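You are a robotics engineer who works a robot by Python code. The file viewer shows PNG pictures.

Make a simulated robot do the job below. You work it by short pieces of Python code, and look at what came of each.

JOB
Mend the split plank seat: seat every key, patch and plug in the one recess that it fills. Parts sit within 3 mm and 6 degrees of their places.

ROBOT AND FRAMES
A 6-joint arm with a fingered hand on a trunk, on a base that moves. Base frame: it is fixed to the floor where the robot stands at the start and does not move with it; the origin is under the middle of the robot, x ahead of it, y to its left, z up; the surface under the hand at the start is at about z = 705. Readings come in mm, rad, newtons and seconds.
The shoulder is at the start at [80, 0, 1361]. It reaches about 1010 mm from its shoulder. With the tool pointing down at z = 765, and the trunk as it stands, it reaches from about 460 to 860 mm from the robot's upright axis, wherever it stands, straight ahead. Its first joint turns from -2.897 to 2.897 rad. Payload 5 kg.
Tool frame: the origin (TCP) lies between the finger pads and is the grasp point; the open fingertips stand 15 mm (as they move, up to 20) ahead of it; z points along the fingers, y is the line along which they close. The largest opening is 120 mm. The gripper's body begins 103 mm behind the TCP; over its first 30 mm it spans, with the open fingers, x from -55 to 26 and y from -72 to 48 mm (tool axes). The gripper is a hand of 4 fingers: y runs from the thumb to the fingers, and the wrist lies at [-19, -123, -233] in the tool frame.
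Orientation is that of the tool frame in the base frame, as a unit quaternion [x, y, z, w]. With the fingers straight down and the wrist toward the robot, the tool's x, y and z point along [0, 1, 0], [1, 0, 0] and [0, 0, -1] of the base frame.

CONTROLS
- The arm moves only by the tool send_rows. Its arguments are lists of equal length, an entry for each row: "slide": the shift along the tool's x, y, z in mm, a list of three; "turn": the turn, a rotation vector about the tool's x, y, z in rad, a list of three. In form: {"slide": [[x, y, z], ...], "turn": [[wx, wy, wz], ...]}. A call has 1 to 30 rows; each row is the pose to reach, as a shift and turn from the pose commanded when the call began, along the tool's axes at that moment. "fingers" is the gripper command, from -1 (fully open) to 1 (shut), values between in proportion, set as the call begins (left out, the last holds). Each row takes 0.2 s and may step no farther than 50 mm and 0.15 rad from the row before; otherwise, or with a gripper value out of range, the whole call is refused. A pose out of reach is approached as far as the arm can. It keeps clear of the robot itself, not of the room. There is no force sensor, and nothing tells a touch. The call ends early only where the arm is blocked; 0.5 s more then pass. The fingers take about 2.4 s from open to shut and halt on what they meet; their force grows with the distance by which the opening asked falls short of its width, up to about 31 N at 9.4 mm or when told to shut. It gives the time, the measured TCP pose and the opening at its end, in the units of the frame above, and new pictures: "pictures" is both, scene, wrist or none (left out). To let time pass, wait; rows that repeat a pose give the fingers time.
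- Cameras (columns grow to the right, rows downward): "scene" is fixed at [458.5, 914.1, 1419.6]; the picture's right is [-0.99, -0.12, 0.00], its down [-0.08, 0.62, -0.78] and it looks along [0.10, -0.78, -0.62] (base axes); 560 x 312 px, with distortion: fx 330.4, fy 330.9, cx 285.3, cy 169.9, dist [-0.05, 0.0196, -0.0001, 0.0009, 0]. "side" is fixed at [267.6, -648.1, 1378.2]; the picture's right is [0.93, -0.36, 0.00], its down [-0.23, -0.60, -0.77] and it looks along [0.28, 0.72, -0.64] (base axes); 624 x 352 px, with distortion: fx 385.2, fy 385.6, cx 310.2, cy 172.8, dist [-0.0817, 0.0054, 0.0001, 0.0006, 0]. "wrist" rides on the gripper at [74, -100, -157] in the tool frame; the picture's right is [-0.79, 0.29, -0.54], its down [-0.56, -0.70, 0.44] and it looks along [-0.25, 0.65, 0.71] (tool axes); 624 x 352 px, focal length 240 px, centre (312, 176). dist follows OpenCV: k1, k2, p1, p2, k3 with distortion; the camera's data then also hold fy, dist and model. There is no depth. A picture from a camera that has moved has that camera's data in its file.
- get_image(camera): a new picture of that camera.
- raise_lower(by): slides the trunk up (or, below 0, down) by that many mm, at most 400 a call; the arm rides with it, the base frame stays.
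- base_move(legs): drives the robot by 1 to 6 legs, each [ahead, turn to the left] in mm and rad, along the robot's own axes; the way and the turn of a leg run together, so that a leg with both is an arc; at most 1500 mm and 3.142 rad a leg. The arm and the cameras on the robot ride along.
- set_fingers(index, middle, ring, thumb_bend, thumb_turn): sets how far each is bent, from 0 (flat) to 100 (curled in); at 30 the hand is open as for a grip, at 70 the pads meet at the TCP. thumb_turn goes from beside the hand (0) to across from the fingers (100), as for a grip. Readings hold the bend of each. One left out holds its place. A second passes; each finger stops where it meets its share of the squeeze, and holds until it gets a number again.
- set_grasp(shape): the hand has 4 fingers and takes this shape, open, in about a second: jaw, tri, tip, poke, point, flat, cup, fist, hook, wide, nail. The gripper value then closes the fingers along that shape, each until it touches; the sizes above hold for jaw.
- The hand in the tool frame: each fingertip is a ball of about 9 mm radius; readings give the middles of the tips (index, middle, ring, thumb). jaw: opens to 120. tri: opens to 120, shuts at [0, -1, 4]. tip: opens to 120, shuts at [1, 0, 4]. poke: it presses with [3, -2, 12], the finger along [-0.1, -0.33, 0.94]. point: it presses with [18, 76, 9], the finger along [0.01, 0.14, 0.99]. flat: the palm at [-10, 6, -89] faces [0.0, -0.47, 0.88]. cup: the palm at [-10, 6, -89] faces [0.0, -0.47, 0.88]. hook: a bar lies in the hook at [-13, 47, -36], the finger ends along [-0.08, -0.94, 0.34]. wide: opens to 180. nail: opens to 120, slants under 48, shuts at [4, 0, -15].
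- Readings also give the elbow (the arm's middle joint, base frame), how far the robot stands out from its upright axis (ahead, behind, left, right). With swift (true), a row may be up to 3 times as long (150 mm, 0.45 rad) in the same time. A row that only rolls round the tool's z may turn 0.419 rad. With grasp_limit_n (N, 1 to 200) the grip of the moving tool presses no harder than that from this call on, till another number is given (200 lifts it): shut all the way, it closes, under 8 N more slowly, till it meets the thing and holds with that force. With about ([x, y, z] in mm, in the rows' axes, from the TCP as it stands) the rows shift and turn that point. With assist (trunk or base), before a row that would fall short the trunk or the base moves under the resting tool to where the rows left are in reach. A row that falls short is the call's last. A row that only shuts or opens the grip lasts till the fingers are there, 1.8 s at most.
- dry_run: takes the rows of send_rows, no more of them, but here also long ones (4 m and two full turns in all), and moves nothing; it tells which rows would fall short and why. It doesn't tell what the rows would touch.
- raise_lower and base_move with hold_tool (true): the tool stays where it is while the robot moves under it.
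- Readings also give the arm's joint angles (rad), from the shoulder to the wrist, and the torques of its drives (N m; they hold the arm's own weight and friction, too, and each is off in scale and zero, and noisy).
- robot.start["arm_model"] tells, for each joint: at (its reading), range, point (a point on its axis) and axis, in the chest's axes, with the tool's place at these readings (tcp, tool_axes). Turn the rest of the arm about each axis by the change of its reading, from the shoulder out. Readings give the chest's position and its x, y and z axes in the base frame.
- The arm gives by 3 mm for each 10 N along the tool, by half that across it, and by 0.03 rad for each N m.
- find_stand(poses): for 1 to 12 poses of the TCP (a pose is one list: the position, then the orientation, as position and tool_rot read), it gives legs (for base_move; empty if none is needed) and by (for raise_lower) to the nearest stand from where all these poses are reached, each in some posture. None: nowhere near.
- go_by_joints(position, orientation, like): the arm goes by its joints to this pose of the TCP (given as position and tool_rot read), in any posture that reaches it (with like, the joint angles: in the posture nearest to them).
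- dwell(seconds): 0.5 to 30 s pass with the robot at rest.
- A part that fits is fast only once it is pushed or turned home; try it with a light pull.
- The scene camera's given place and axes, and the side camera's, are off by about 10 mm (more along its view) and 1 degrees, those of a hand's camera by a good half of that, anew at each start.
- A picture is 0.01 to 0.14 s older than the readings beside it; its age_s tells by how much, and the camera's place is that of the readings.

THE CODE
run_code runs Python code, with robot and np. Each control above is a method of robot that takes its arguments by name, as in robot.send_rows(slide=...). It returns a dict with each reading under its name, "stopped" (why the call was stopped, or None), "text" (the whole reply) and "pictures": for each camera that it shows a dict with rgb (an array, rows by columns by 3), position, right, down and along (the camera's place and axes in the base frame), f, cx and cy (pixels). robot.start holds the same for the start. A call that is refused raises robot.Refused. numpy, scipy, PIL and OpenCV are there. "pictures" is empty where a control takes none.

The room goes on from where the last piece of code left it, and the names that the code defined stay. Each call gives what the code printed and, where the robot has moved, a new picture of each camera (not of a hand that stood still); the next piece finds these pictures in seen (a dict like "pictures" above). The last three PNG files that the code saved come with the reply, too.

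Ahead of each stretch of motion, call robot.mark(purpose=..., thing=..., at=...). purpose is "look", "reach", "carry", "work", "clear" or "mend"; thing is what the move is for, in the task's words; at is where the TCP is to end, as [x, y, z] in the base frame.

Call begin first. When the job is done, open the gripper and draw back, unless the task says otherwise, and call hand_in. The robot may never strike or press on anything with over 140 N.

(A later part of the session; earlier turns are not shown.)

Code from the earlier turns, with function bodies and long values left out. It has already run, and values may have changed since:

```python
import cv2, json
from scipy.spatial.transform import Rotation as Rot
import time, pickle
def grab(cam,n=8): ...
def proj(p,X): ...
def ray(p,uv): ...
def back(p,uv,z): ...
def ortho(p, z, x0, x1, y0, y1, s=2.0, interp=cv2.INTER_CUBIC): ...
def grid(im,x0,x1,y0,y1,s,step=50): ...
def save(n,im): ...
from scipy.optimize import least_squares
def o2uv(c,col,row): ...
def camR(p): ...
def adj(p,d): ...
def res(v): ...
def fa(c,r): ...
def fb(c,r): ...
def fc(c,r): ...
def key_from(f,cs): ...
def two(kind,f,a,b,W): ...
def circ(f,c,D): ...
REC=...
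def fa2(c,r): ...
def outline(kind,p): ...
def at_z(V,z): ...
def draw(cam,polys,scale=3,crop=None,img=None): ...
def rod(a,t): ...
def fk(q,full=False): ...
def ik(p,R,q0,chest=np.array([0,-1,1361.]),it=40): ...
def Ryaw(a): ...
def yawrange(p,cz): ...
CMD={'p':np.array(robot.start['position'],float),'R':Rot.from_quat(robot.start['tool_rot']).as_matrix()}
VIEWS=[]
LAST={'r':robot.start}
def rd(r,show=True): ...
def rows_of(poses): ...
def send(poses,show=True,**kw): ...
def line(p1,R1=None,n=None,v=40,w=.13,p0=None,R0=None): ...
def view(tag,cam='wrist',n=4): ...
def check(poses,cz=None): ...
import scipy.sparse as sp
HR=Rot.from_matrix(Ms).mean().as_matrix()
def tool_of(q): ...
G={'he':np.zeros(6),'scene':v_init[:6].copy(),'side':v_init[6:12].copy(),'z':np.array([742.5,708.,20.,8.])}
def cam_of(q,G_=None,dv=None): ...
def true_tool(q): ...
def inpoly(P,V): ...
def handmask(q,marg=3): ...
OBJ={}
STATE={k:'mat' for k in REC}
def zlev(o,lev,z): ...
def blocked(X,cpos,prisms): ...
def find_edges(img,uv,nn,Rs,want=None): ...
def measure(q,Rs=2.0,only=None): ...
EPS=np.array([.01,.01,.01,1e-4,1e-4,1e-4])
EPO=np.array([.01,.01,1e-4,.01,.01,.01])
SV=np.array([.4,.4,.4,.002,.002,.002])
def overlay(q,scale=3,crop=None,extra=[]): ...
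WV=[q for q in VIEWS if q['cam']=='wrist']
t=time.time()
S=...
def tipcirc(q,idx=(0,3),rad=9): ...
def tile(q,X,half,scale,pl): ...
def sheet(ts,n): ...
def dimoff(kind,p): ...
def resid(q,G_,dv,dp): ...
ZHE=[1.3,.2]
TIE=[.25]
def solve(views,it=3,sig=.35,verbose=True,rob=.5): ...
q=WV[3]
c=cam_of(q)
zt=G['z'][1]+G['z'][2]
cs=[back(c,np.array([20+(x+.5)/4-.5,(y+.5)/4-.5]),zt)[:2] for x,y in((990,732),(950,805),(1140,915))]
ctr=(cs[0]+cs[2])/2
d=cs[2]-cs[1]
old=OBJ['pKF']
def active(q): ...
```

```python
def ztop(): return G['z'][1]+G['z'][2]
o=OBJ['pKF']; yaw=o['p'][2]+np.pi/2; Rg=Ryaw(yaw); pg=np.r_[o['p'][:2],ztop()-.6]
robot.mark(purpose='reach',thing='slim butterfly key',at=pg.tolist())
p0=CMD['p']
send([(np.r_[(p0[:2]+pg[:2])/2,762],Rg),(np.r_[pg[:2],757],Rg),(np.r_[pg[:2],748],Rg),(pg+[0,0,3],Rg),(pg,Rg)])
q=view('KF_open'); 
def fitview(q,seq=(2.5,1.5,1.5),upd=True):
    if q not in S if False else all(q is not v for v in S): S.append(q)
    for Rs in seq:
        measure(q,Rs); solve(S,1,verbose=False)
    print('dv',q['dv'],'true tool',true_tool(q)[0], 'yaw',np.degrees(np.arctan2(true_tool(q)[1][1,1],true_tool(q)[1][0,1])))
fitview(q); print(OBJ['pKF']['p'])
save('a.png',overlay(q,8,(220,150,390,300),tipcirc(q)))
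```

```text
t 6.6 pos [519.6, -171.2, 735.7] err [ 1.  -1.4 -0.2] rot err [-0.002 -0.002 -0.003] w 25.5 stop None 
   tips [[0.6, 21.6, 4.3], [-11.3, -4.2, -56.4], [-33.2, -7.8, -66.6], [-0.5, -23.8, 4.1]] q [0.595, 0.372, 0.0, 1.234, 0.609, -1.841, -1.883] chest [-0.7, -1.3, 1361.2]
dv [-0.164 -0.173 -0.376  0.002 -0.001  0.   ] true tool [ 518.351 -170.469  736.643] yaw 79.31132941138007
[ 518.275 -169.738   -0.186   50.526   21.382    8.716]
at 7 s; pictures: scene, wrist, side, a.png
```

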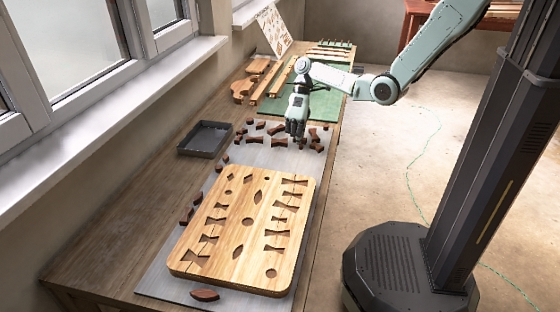

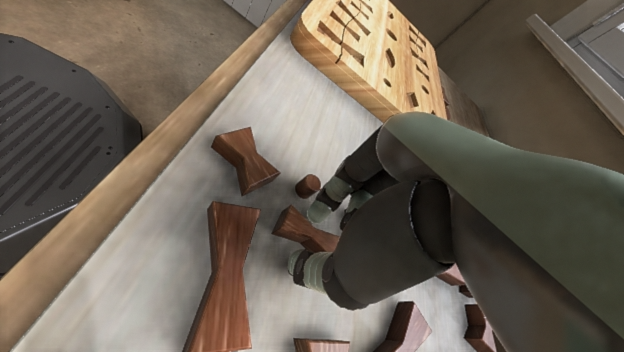

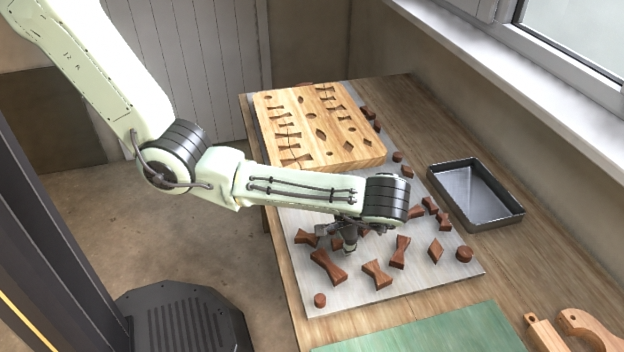

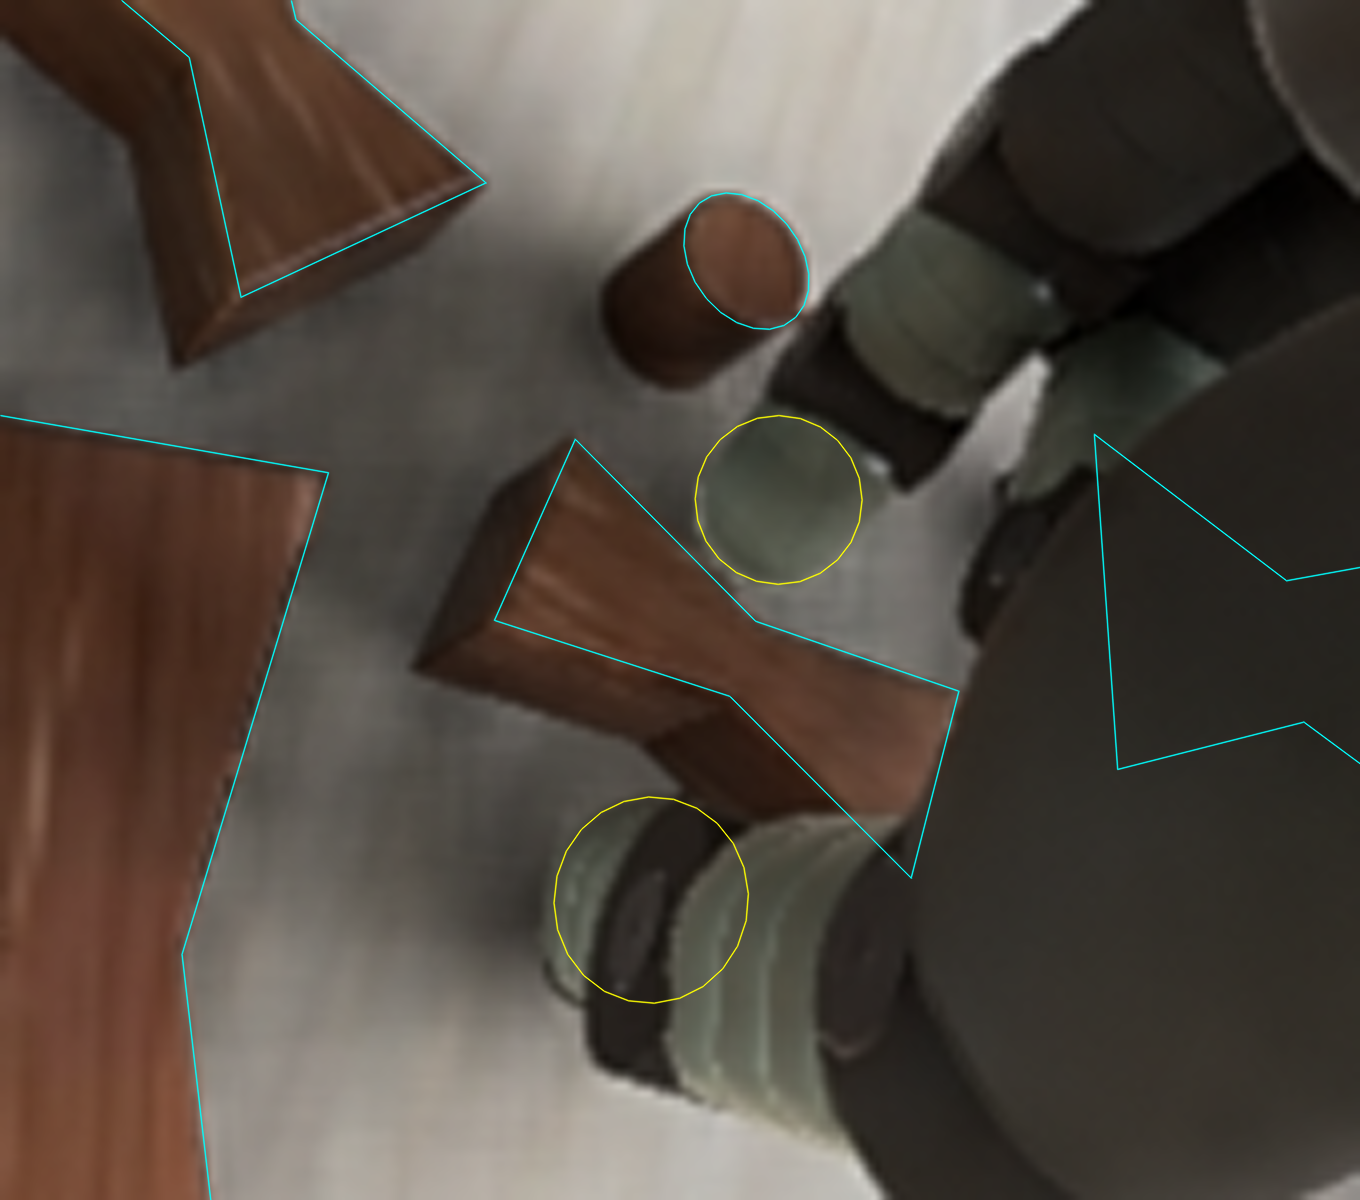

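```python
send([(pg,Rg)],fingers=1,grasp_limit_n=12)
STATE['KF']='hand'
q=view('KF_shut'); fitview(q)
o=OBJ['pKF']; ex=[(at_z(outline('key',o['p']),z),(255,0,255)) for z in(ztop(),G['z'][1])]
save('a.png',np.hstack([overlay(q,8,(250,180,360,290),tipcirc(q)+ex),draw(q,[],8,(250,180,360,290),img=255*(q['rgb']/255)**.6)]))
print(LAST['r']['text'])
```

```text
t 8.3 pos [519.7, -171.3, 736.0] err [ 1.1 -1.5  0.1] rot err [-0.002 -0.002 -0.003] w 5.9 stop None 
   tips [[2.9, 12.1, 4.9], [-10.5, -4.2, -64.0], [-33.3, -8.1, -72.5], [0.0, -11.6, 3.4]] q [0.595, 0.372, 0.0, 1.237, 0.609, -1.841, -1.883] chest [-0.5, -1.4, 1361.2]
dv [-0.176 -0.101 -0.255  0.001 -0.001  0.   ] true tool [ 518.406 -170.556  736.767] yaw 79.31156409293163
clock: 8.3
position: [519.7, -171.3, 736.0]
tool_rot: [0.093, 0.996, -0.001, 0.001]
width: 5.9
shape: tip
bend: [67.0, 97.0, 99.0, 68.0, 100.0]
fingertips: [[2.9, 12.1, 4.9], [-10.5, -4.2, -64.0], [-33.3, -8.1, -72.5], [0.0, -11.6, 3.4]]
joint angles: [0.595, 0.372, 0.0, 1.237, 0.609, -1.841, -1.883]
joint torques: [-0.22, 20.69, 0.28, 8.45, 1.42, -0.45, 0.1]
elbow: [230.7, -106.7, 992.8]
joints allow a turn about the tool's z of: [3.84, -0.524]
trunk travel left (down, up): [-640.0, 200.0]
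robot x, y, heading: [0.3, -0.6, -0.002]
stands out: [581.0, 296.0, 338.0, 361.0]
chest position: [-0.5, -1.4, 1361.2]
chest axes: [[1.0, 0.0, -0.0001], [0.0, 1.0, 0.0001], [0.0001, -0.0001, 1.0]]
at 8 s; pictures: scene, wrist, side, a.png
```

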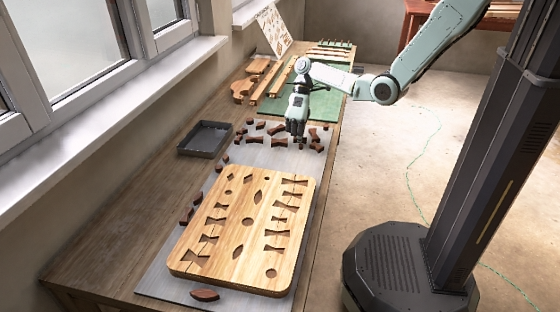

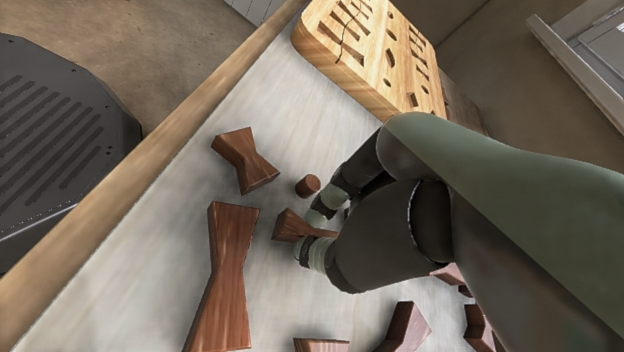

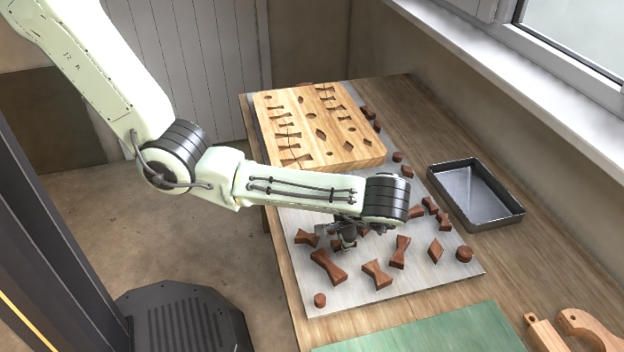

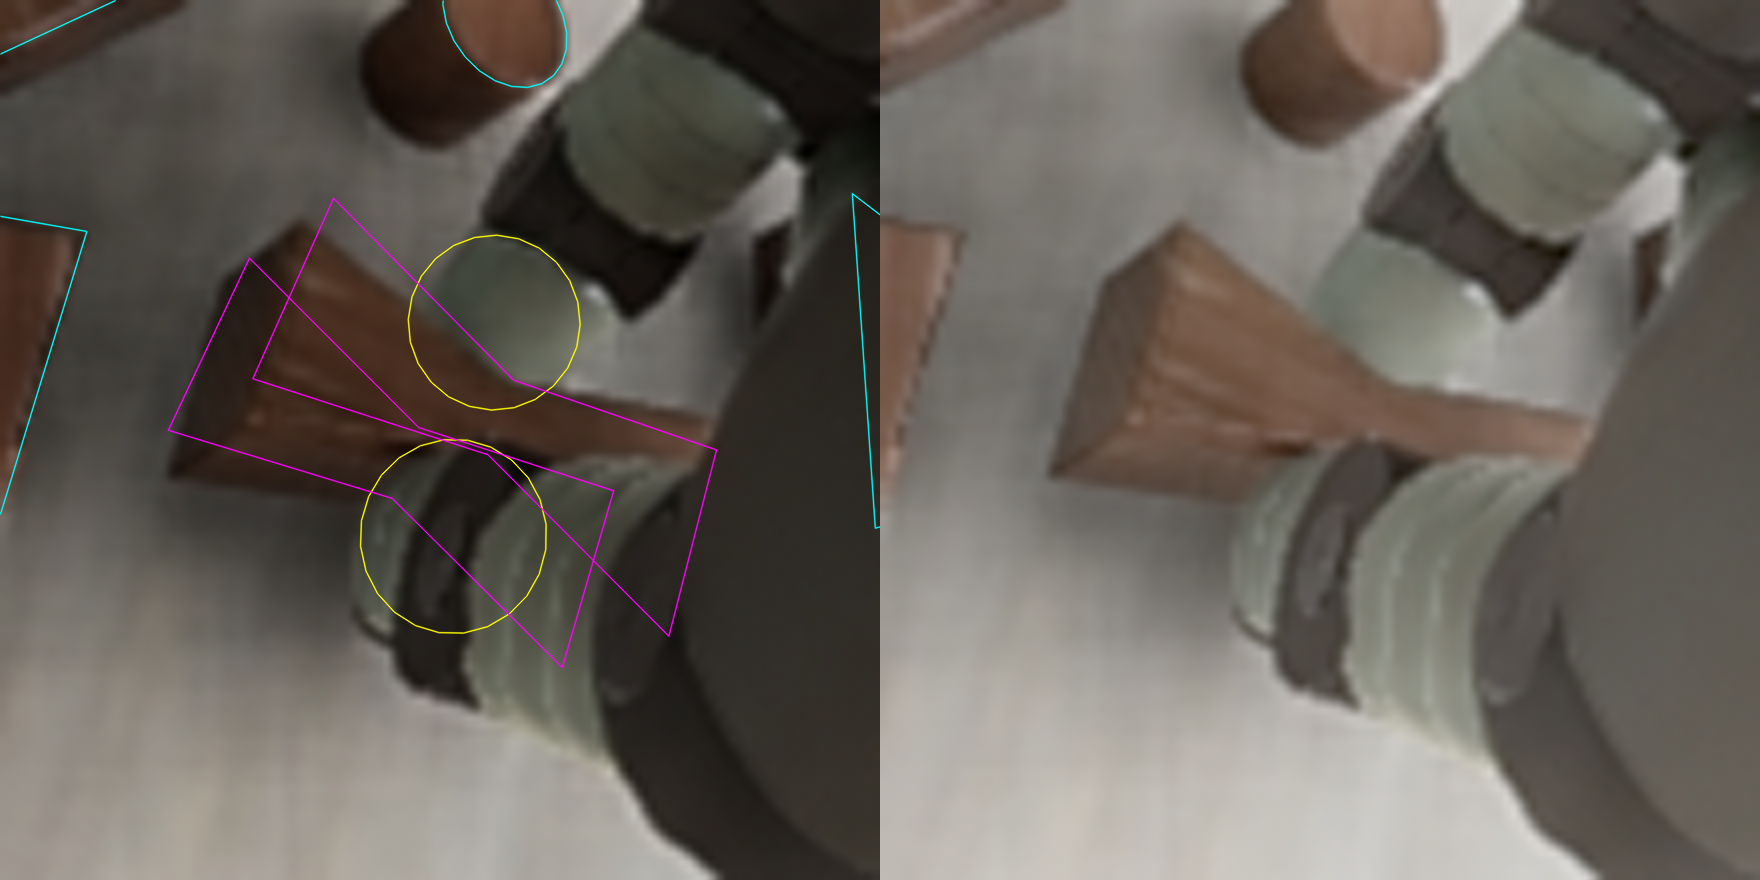

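```python
def body(name):
    o=OBJ['p'+name]; return o['kind'],outline(o['kind'],np.r_[0,0,0,o['p'][3:]]),G['z'][2]
def thumbmask(q,marg=1.5):
    c=cam_of(q); p,R=true_tool(q); t=np.array(q['log']['fingertips'])[3]; X=p+R@t; u=proj(c,X); r=9*c['f']/((X-c['position'])@c['along'])
    K=4; m=np.zeros((352*K,624*K),np.uint8); an=np.arange(16)*np.pi/8; cs=np.c_[np.cos(an),np.sin(an)]
    P=np.r_[u+cs*(r+.7+marg),u+[-3,8]+cs*(9+marg),u+[16,5]+cs*(15+marg),[[345,238],[345,295]]]
    cv2.fillConvexPoly(m,cv2.convexHull(np.round((P+.5)*K).astype(np.int32)),1)
    dy=(u[1]-247)*.3
    cv2.fillPoly(m,[np.round((np.array([[352,205],[341-marg,227+dy*.5],[335-marg,242+dy],[331-marg,260+dy],[330,300],[400,320],[420,180],[380,185]])+.5)*K).astype(np.int32)],1)
    return m,K
def prism_pts(kind,V,H,cb):
    # edge samples of a prism (origin: middle of its underside) seen from cb: point, tangent, outward hint, weight, class
    out=[]; Vn=np.roll(V,-1,0); E=Vn-V; Ln=np.linalg.norm(E,axis=1); No=np.c_[E[:,1],-E[:,0]]/Ln[:,None]; fac=((cb[:2]-(V+Vn)/2)*No).sum(1)>0; smooth=kind in('circ','lens')
    for i in range(len(V)):
        k=max(1,int(round(Ln[i]/1.5))); ts=(np.arange(k)+.5)/k
        for t in ts:
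            if not smooth and min(t,1-t)*Ln[i]<1.8: continue
            if kind=='lens' and ((i%10==0 and t*Ln[i]<2) or (i%10==9 and (1-t)*Ln[i]<2)): continue
            P=V[i]+E[i]*t; T=np.r_[E[i]/Ln[i],0]
            out.append((*P,H,*T,*No[i],0,.35 if fac[i] else 1,1 if fac[i] else 0))
            if fac[i]: out.append((*P,0,*T,*No[i],0,1,2))
        sil=fac[i]!=fac[i-1]; sharp=not smooth or (kind=='lens' and i%10==0); convex=E[i-1][0]*E[i][1]-E[i-1][1]*E[i][0]>0
        if (sil and convex) or (fac[i] and fac[i-1] and sharp):
            nb=No[i]+No[i-1]; nb/=np.linalg.norm(nb); P=V[i]
            if sil and kind=='circ':
                r=np.linalg.norm(P); a0=np.arctan2(cb[1],cb[0]); da=np.arccos(r/np.linalg.norm(cb[:2])); P=min([r*np.array([np.cos(a0+s*da),np.sin(a0+s*da)]) for s in(1,-1)],key=lambda x:np.linalg.norm(x-V[i])); nb=P/r
            for z in np.arange(3,H-2,2.2): out.append((*P,z,0,0,1,*nb,0,1 if sil else .35,3 if sil else 4))
    return np.array(out)
def held_meas(name,q,Tp,TR,Rs,zmin=None,mask=True):
    # Tp,TR: pose of the part in the base frame
    kind,V,H=body(name); c=cam_of(q); cb=TR.T@(c['position']-Tp); a=prism_pts(kind,V,H,cb)
    a=a[~blocked(a[:,:3]+a[:,6:9]*.3,cb,[(V,0,H)])]; X=a[:,:3]@TR.T+Tp
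    if zmin is not None: k=X[:,2]>zmin; a=a[k]; X=X[k]
    u=proj(c,X); d=proj(c,X+a[:,3:6]@TR.T*.1)-u; d/=np.linalg.norm(d,axis=1)[:,None]; nn=np.c_[d[:,1],-d[:,0]]
    nn*=np.sign(((proj(c,X+a[:,6:9]@TR.T*.1)-u)*nn).sum(1))[:,None]
    ok=(u[:,0]>4)&(u[:,0]<q['rgb'].shape[1]-5)&(u[:,1]>4)&(u[:,1]<q['rgb'].shape[0]-5)
    # faces seen nearly edge on give two merged edges
    sw=np.abs(((proj(c,X+TR[:,2]*H)-u)*nn).sum(1)); w=a[:,9].copy(); w[(a[:,10]==1)&(sw<3)]=0; w[(a[:,10]==2)&(sw<2.5)]*=.5; ok&=w>0
    if mask:
        if q['cam']=='wrist': m,K=thumbmask(q)
        else: m,K=handmask(q),1
        ok&=m[np.clip(((u[:,1]+.5)*K).astype(int),0,m.shape[0]-1),np.clip(((u[:,0]+.5)*K).astype(int),0,m.shape[1]-1)]==0
    a,u,nn,w=a[ok],u[ok],nn[ok],w[ok]
    if not len(a): return np.zeros((0,9))
    s,m,ci,co=find_edges(q['rgb'].astype(np.float32),u,nn,Rs)
    ok=(m>2.5)&(ci[:,0]>ci[:,1]*1.1+1); w=w*np.minimum(1,m/10)
    return np.c_[a[:,:3],u+s[:,None]*nn,nn,w,a[:,10]][ok]
def fit_held(name,qs,hp,hR,sp=(3,3,1.),sr=(.08,.08,.2),seq=(4,3,2,1.5,1.2),prior=None,zmin=None,verbose=True):
    # hp,hR: pose of the part's underside in the tool frame
    pp,pR=(hp.copy(),hR.copy()) if prior is None else prior
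    tools=[true_tool(q) for q in qs]; cams=[cam_of(q) for q in qs]
    for Rs in seq:
        Ms=[held_meas(name,q,p+R@hp,R@hR,Rs,zmin) for q,(p,R) in zip(qs,tools)]
        def rs(x,raw=False):
            h=hp+x[:3]; Rr=Rot.from_rotvec(x[3:]).as_matrix()@hR; out=[]
            for M,c,(p,R) in zip(Ms,cams,tools):
                e=((proj(c,(M[:,:3]@Rr.T+h)@R.T+p)-M[:,3:5])*M[:,5:7]).sum(1)
                out.append(e if raw else M[:,7]*np.sign(e)*np.sqrt(np.log1p((e/(.3*Rs))**2))*.3*Rs/.4)
            if raw: return out
            return np.r_[np.concatenate(out),(h-pp)/sp,Rot.from_matrix(Rr@pR.T).as_rotvec()/sr]
        s=least_squares(rs,np.zeros(6),x_scale=[1,1,1,.03,.03,.03]); e=np.concatenate(rs(s.x,True)); hp=hp+s.x[:3]; hR=Rot.from_rotvec(s.x[3:]).as_matrix()@hR
    for q,M in zip(qs,Ms): q['HM']=M
    sd=np.sqrt(np.diag(np.linalg.inv(s.jac.T@s.jac)))
    if verbose: print('held',hp,'tilt/turn deg',np.degrees([np.arcsin(hR[0,2]),np.arcsin(hR[1,2]),np.arctan2(hR[1,0],hR[0,0])]).round(2),'sd',sd[:3],np.degrees(sd[3:]),'n',len(e),'rms',(np.median(np.abs(e))*1.48).round(2))
    return hp,hR
def show_held(name,q,hp,hR,crop=(250,180,360,290),scale=8,extra=[]):
    kind,V,H=body(name); p,R=true_tool(q); Tp,TR=p+R@hp,R@hR; c=cam_of(q); img=255*(np.clip(q['rgb'],0,255)/255)**.65
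    ro=OBJ['r'+name]
    pl=[(at_z(V,z)@TR.T+Tp,col) for z,col in((H,(0,255,255)),(0,(255,0,255)))]+[(at_z(outline(kind,ro['p']),G['z'][0]),(0,255,0))]
    im=draw(c,pl+extra,scale,crop,img)
    for m in q.get('HM',[]): cv2.circle(im,tuple(np.round((m[3:5]-crop[:2]+.5)*scale-.5).astype(int).tolist()),2,(255,255,0),-1)
    return np.hstack([im,draw(c,[],scale,crop,img)])
def Rz(a): return Rot.from_rotvec([0,0,a]).as_matrix()
def init_held(name,q,turn=0,shift=(0,0,0)):
    o=OBJ['p'+name]; p,R=true_tool(q); return R.T@(np.r_[o['p'][:2],G['z'][1]]-p)+shift,R.T@Rz(o['p'][2]+turn)
hp,hR=init_held('KF',q,np.radians(7),(1.5,0,0)); print(hp)
hp,hR=fit_held('KF',[q],hp,hR)
m,K=thumbmask(q); im=show_held('KF',q,hp,hR); mm=cv2.resize(m[180*K:290*K,250*K:360*K],None,fx=2,fy=2); im[:,:880][mm>0]//=2; save('a.png',im)
```

```text
[ 2.014  0.769 19.686]
held [ 0.841 -0.814 18.886] tilt/turn deg [  0.43   2.97 171.99] sd [0.274 0.363 0.819] [0.977 0.887 0.51 ] n 88 rms 0.16
at 8 s; pictures: a.png
```

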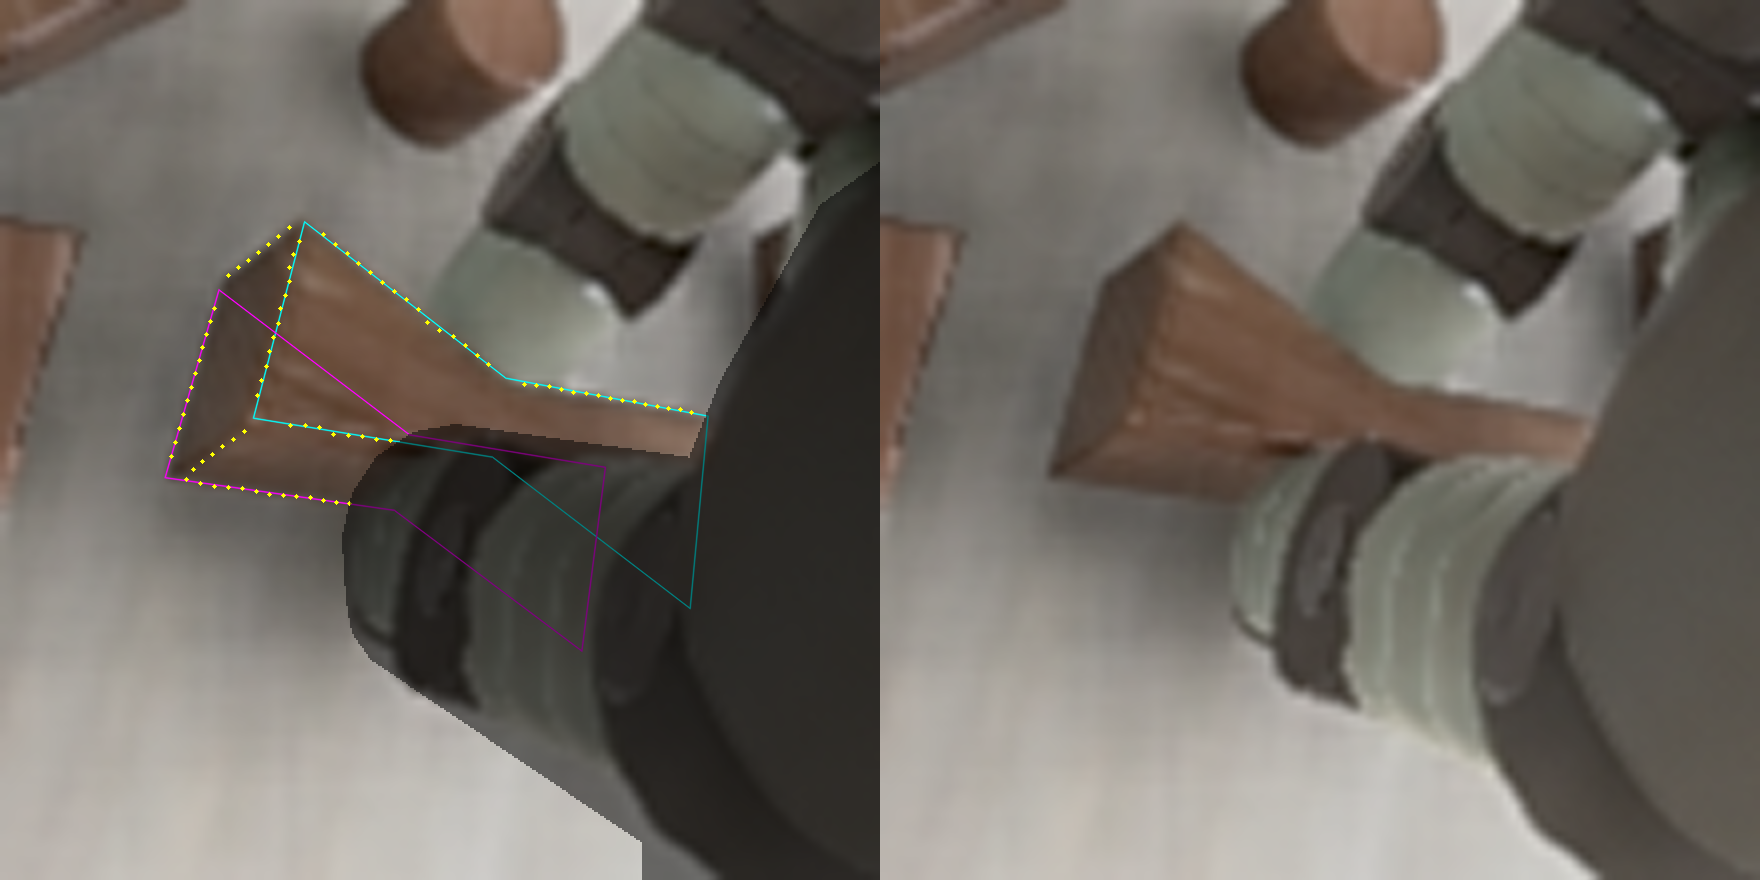

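```python
from scipy.spatial.transform import Slerp
def arc(p1,R1,zc,up=None,down=None,v=46,w=.135,a0=9,a1=7,acc=13,p0=None,R0=None):
    # rise straight to `up`, arc at height zc, and come straight down from `down`
    p0=CMD['p'].copy() if p0 is None else np.array(p0,float); R0=CMD['R'] if R0 is None else R0; p1=np.array(p1,float)
    up=p0[2] if up is None else max(up,p0[2]); down=p1[2] if down is None else max(down,p1[2]); zc=max(zc,up,down)
    A_=np.r_[p0[:2],up]; B_=np.r_[p1[:2],down]; D=np.linalg.norm(p1[:2]-p0[:2]); e=np.r_[(p1[:2]-p0[:2])/max(D,1e-6),0]; r=min(D/2,70)
    t=np.linspace(0,1,40)[:,None]; bez=lambda a,b,c:(1-t)**2*a+2*t*(1-t)*b+t*t*c
    A1=np.r_[p0[:2],zc]; B1=np.r_[p1[:2],zc]
    segs=[p0+(A_-p0)*t,bez(A_,A1,A1+e*r),A1+e*r+(B1-A1-2*e*r)*t,bez(B1-e*r,B1,B_),B_+(p1-B_)*t]
    P=np.concatenate(segs); ds=np.r_[0,np.linalg.norm(np.diff(P,axis=0),axis=1)]; rv=Rot.from_matrix(R0.T@R1).as_rotvec(); ang=np.linalg.norm(rv)
    m=ds.copy(); m[:40]=0; m[160:]=0
    if m.sum()<1e-6: m=ds.copy()+1e-9
    f=np.cumsum(m)/m.sum(); dd=np.maximum(ds,np.r_[0,np.diff(f)]*ang/w*v)+1e-9; s=np.cumsum(dd); Lt=s[-1]
    for n in range(1,61):
        i=np.arange(n); st=np.minimum(np.minimum(a0+acc*i,a1+acc*(n-1-i)),v)
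        if st.sum()>=Lt: break
    ss=np.cumsum(st)/st.sum()*Lt
    return [(np.array([np.interp(x,s,P[:,k]) for k in range(3)]),R0@Rot.from_rotvec(rv*np.interp(x,s,f)).as_matrix()) for x in ss]
def place_pose(name,hp,hR,dz,level=1.0,flip=None):
    # tool pose that puts the part's underside dz over the rim of its recess
    ro=OBJ['r'+name]; Rc=CMD['R']; best=None
    for k in(0,1):
        R=Rz(ro['p'][2]+k*np.pi)@hR.T
        if flip is not None and k!=flip: continue
        a=Rot.from_matrix(R@WANT[name].T).magnitude()
        if best is None or a<best[0]: best=(a,R)
    R=best[1]
    if ro['kind']=='circ':
        R=WANT[name]; zb=R@hR[:,2]; R=Rot.from_rotvec(np.cross(zb,[0,0,1])).as_matrix()@R
    if level<1:
        zt=-R[:,2]; R=Rot.from_rotvec(np.cross(zt,[0,0,1])*(1-level)).as_matrix()@R
    return np.r_[ro['p'][:2],G['z'][0]+dz]-R@hp,R
WANT={'KF':Ryaw(np.radians(80))}
pp,Rp=place_pose('KF',hp,hR,4); print(pp,np.degrees(Rot.from_matrix(Rp@Ryaw(0).T).as_rotvec()))
robot.mark(purpose='carry',thing='slim butterfly key',at=(pp-[0,0,9]).tolist())
P1=arc([pp[0]+8,pp[1]-95,803],Ryaw(np.radians(76)),803,up=760,a1=14); print(len(P1),check(P1))
send(P1); q1=view('KF_way'); fitview(q1); print(G['z'],G['he'])
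hp1,hR1=fit_held('KF',[q1],hp,hR)
save('a.png',overlay(q1,3)); save('b.png',show_held('KF',q1,hp1,hR1))
```

```text
[537.979 386.028 771.871] [ 2.3   -2.253 74.805]
14 (np.float64(0.042), np.float64(0.11), array([-0.35,  0.28,  0.  ,  1.57,  0.52, -1.46, -0.93]))
t 11.6 pos [545.8, 291.9, 802.4] err [-0.2  0.9 -0.6] rot err [-0.004  0.    -0.   ] w 5.8 stop None 
   tips [[2.0, 12.4, 5.3], [-11.0, -3.3, -68.8], [-32.5, -4.7, -78.7], [0.0, -11.6, 3.4]] q [-0.353, 0.278, 0.0, 1.573, 0.52, -1.466, -0.927] chest [-0.5, -1.2, 1361.2]
dv [-0.033 -0.106  0.089  0.002 -0.001 -0.   ] true tool [546.969 291.332 803.153] yaw 76.09930002403925
[748.64  716.985  18.655   8.     -0.222   0.372] [ 1.312 -6.948  7.141 -0.012 -0.005 -0.006]
held [ 0.515 -1.034 18.406] tilt/turn deg [  1.31   2.8  176.67] sd [0.271 0.384 0.841] [1.044 1.091 0.657] n 83 rms 0.2
at 12 s; pictures: scene, wrist, side, a.png, b.png
```

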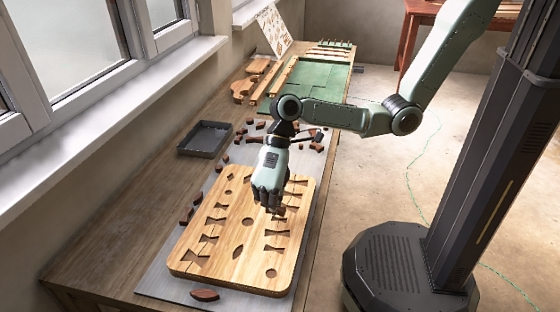

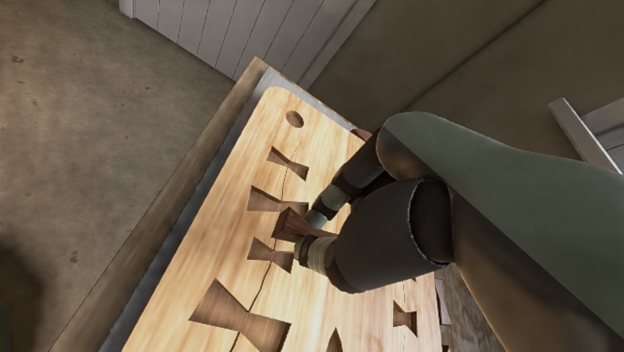

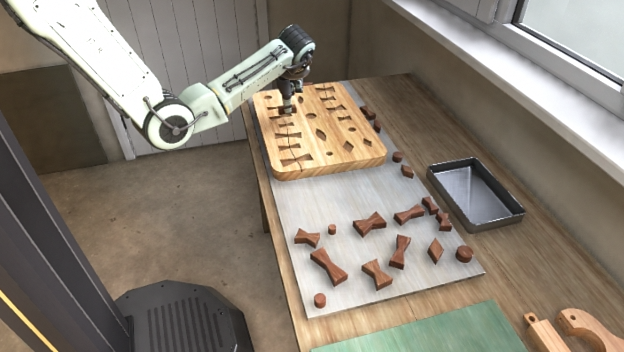

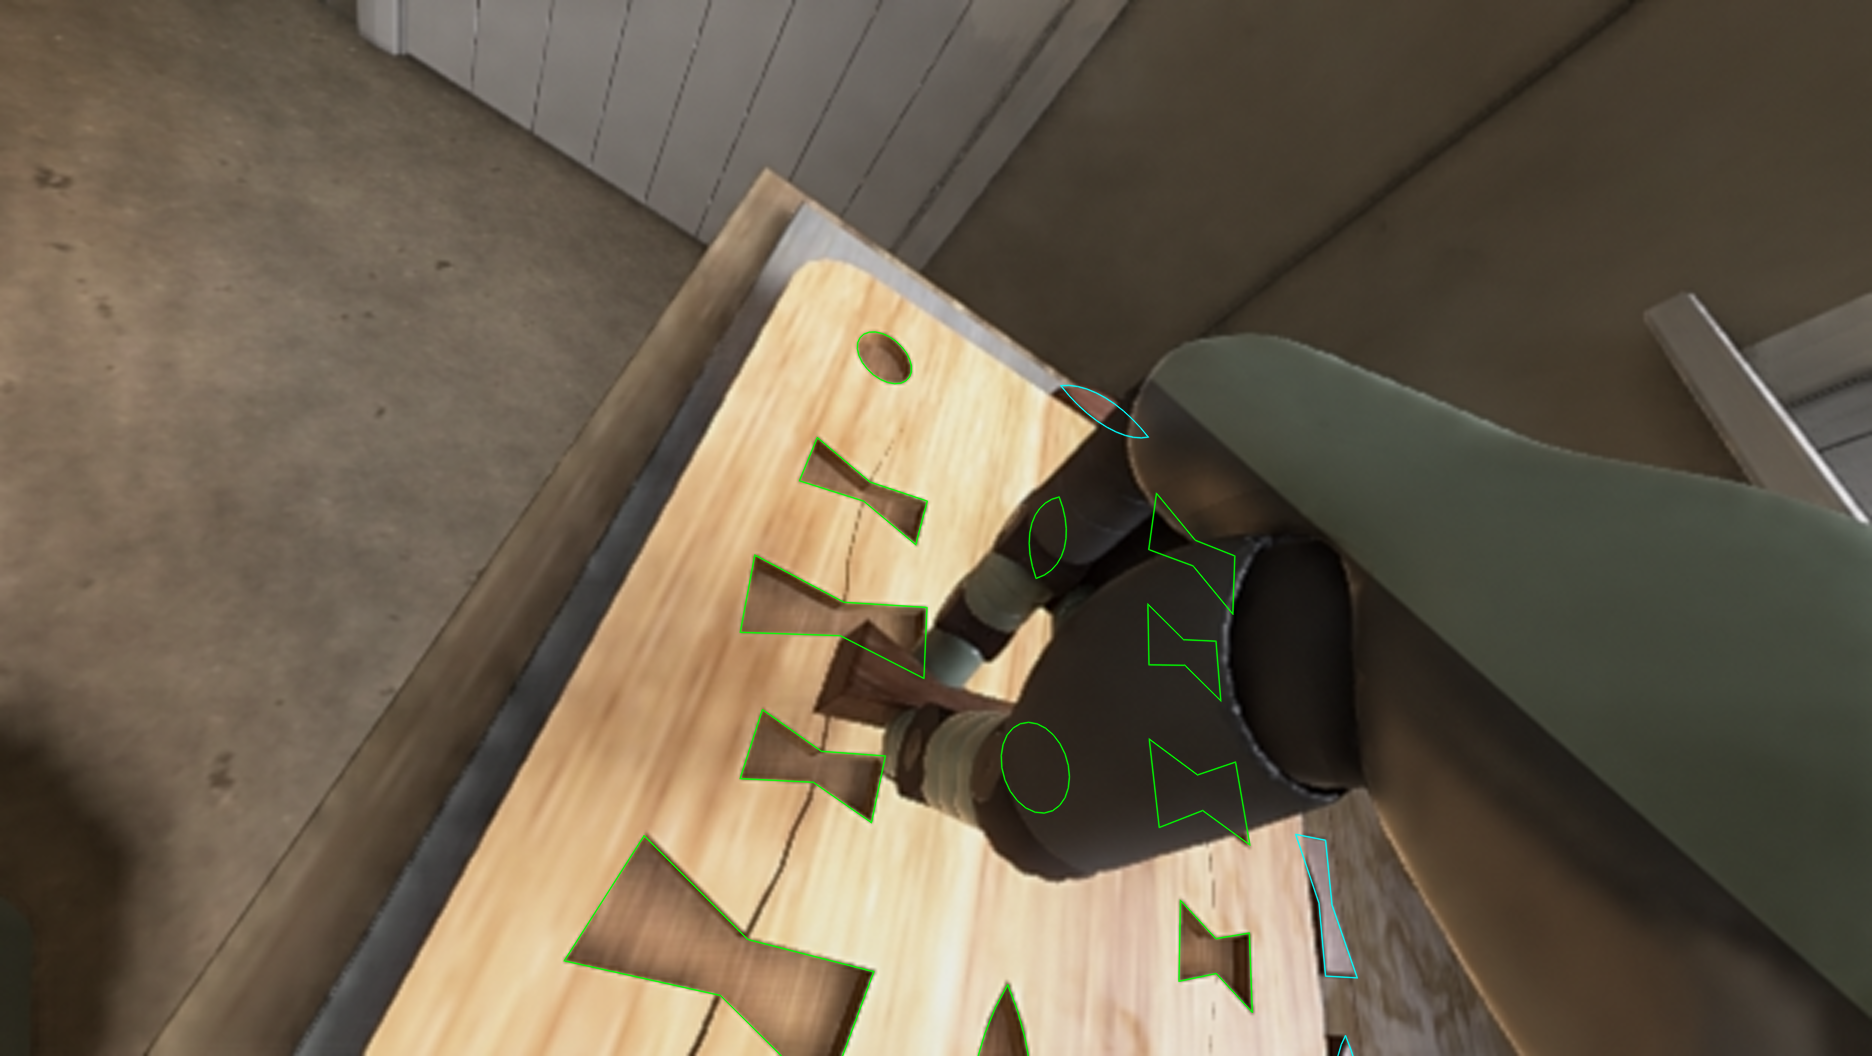

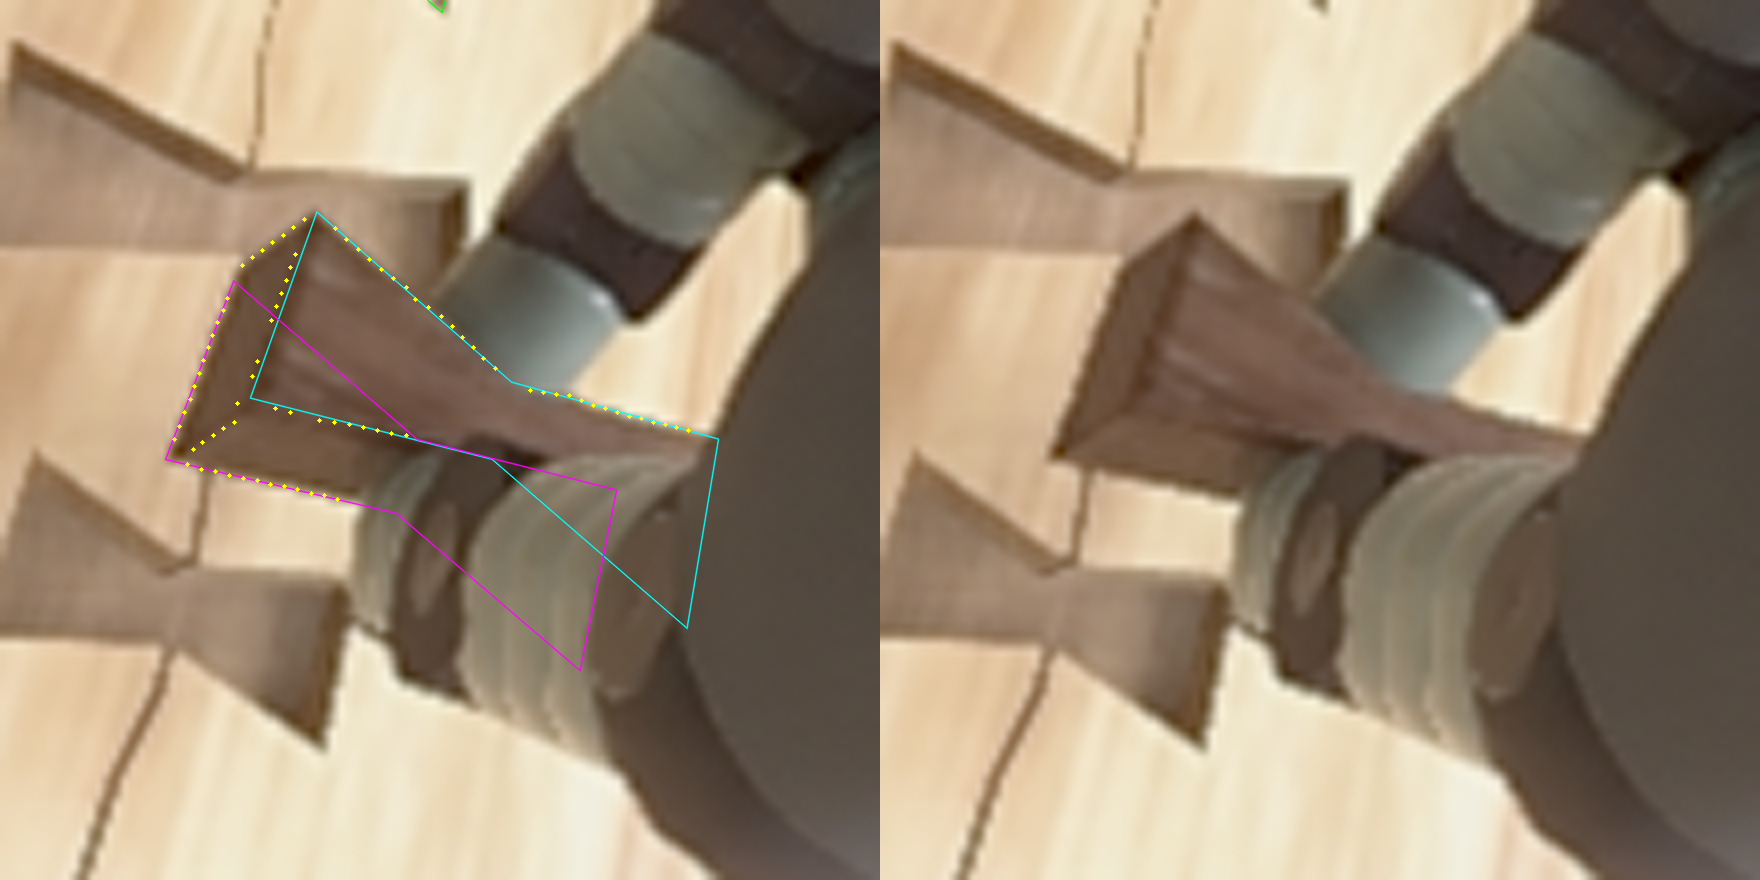

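```python
_handmask=handmask
def handmask(q,marg=3):
    m=_handmask(q,marg)
    if q.get('held') is not None and q['cam']=='wrist':
        name,hp_,hR_=q['held']; kind,V,H=body(name); p,R=true_tool(q); X=np.r_[at_z(V,0),at_z(V,H)]@(R@hR_).T+p+R@hp_
        mm=np.zeros_like(m); cv2.fillConvexPoly(mm,cv2.convexHull(np.round(proj(cam_of(q),X)).astype(np.int32)),1); m|=cv2.dilate(mm,np.ones((7,7),np.uint8))
    return m
q1['held']=('KF',hp1,hR1); hp,hR=hp1,hR1
pp,Rp=place_pose('KF',hp,hR,3.5)
send(arc(pp,Rp,803,down=pp[2]+6,a0=14,a1=6))
q2=view('KF_hover'); q2['held']=('KF',hp,hR); fitview(q2); print(G['z'])
hp,hR=fit_held('KF',[q2],hp,hR)
def misfit(name,q,hp,hR):
    p,R=true_tool(q); Tp,TR=p+R@hp,R@hR; ro=OBJ['r'+name]; a=np.arctan2(TR[1,0],TR[0,0])-ro['p'][2]; a=(a+np.pi/2)%np.pi-np.pi/2
    d=Tp-np.r_[ro['p'][:2],G['z'][0]]; print('part - recess',d.round(2),'turn deg',round(np.degrees(a),2),'lean deg (x,y)',np.degrees(TR[:2,2]).round(1)); return d,a
misfit('KF',q2,hp,hR)
save('a.png',overlay(q2,3)); save('b.png',show_held('KF',q2,hp,hR))
```

```text
t 13.3 pos [539.7, 387.3, 769.1] err [ 1.7  0.1 -1.5] rot err [ 0.002  0.001 -0.002] w 5.8 stop None 
   tips [[2.0, 12.4, 5.3], [-11.0, -3.3, -68.8], [-32.5, -4.7, -78.7], [0.0, -11.6, 3.4]] q [-0.496, 0.368, 0.0, 1.318, 0.569, -1.276, -0.951] chest [-0.6, -1.0, 1361.2]
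dv [ 0.636 -0.111 -0.165 -0.001 -0.001 -0.001] true tool [540.676 386.473 769.667] yaw 80.3135052693415
[748.527 716.988  18.62    8.     -0.231   0.397]
held [ 4.895 -2.181 17.832] tilt/turn deg [ -9.36   4.04 171.59] sd [0.384 0.405 0.867] [1.038 0.981 0.516] n 85 rms 0.47
part - recess [-2.67 -1.14  3.32] turn deg 5.61 lean deg (x,y) [10.5 -0.5]
at 13 s; pictures: scene, wrist, side, a.png, b.png
```

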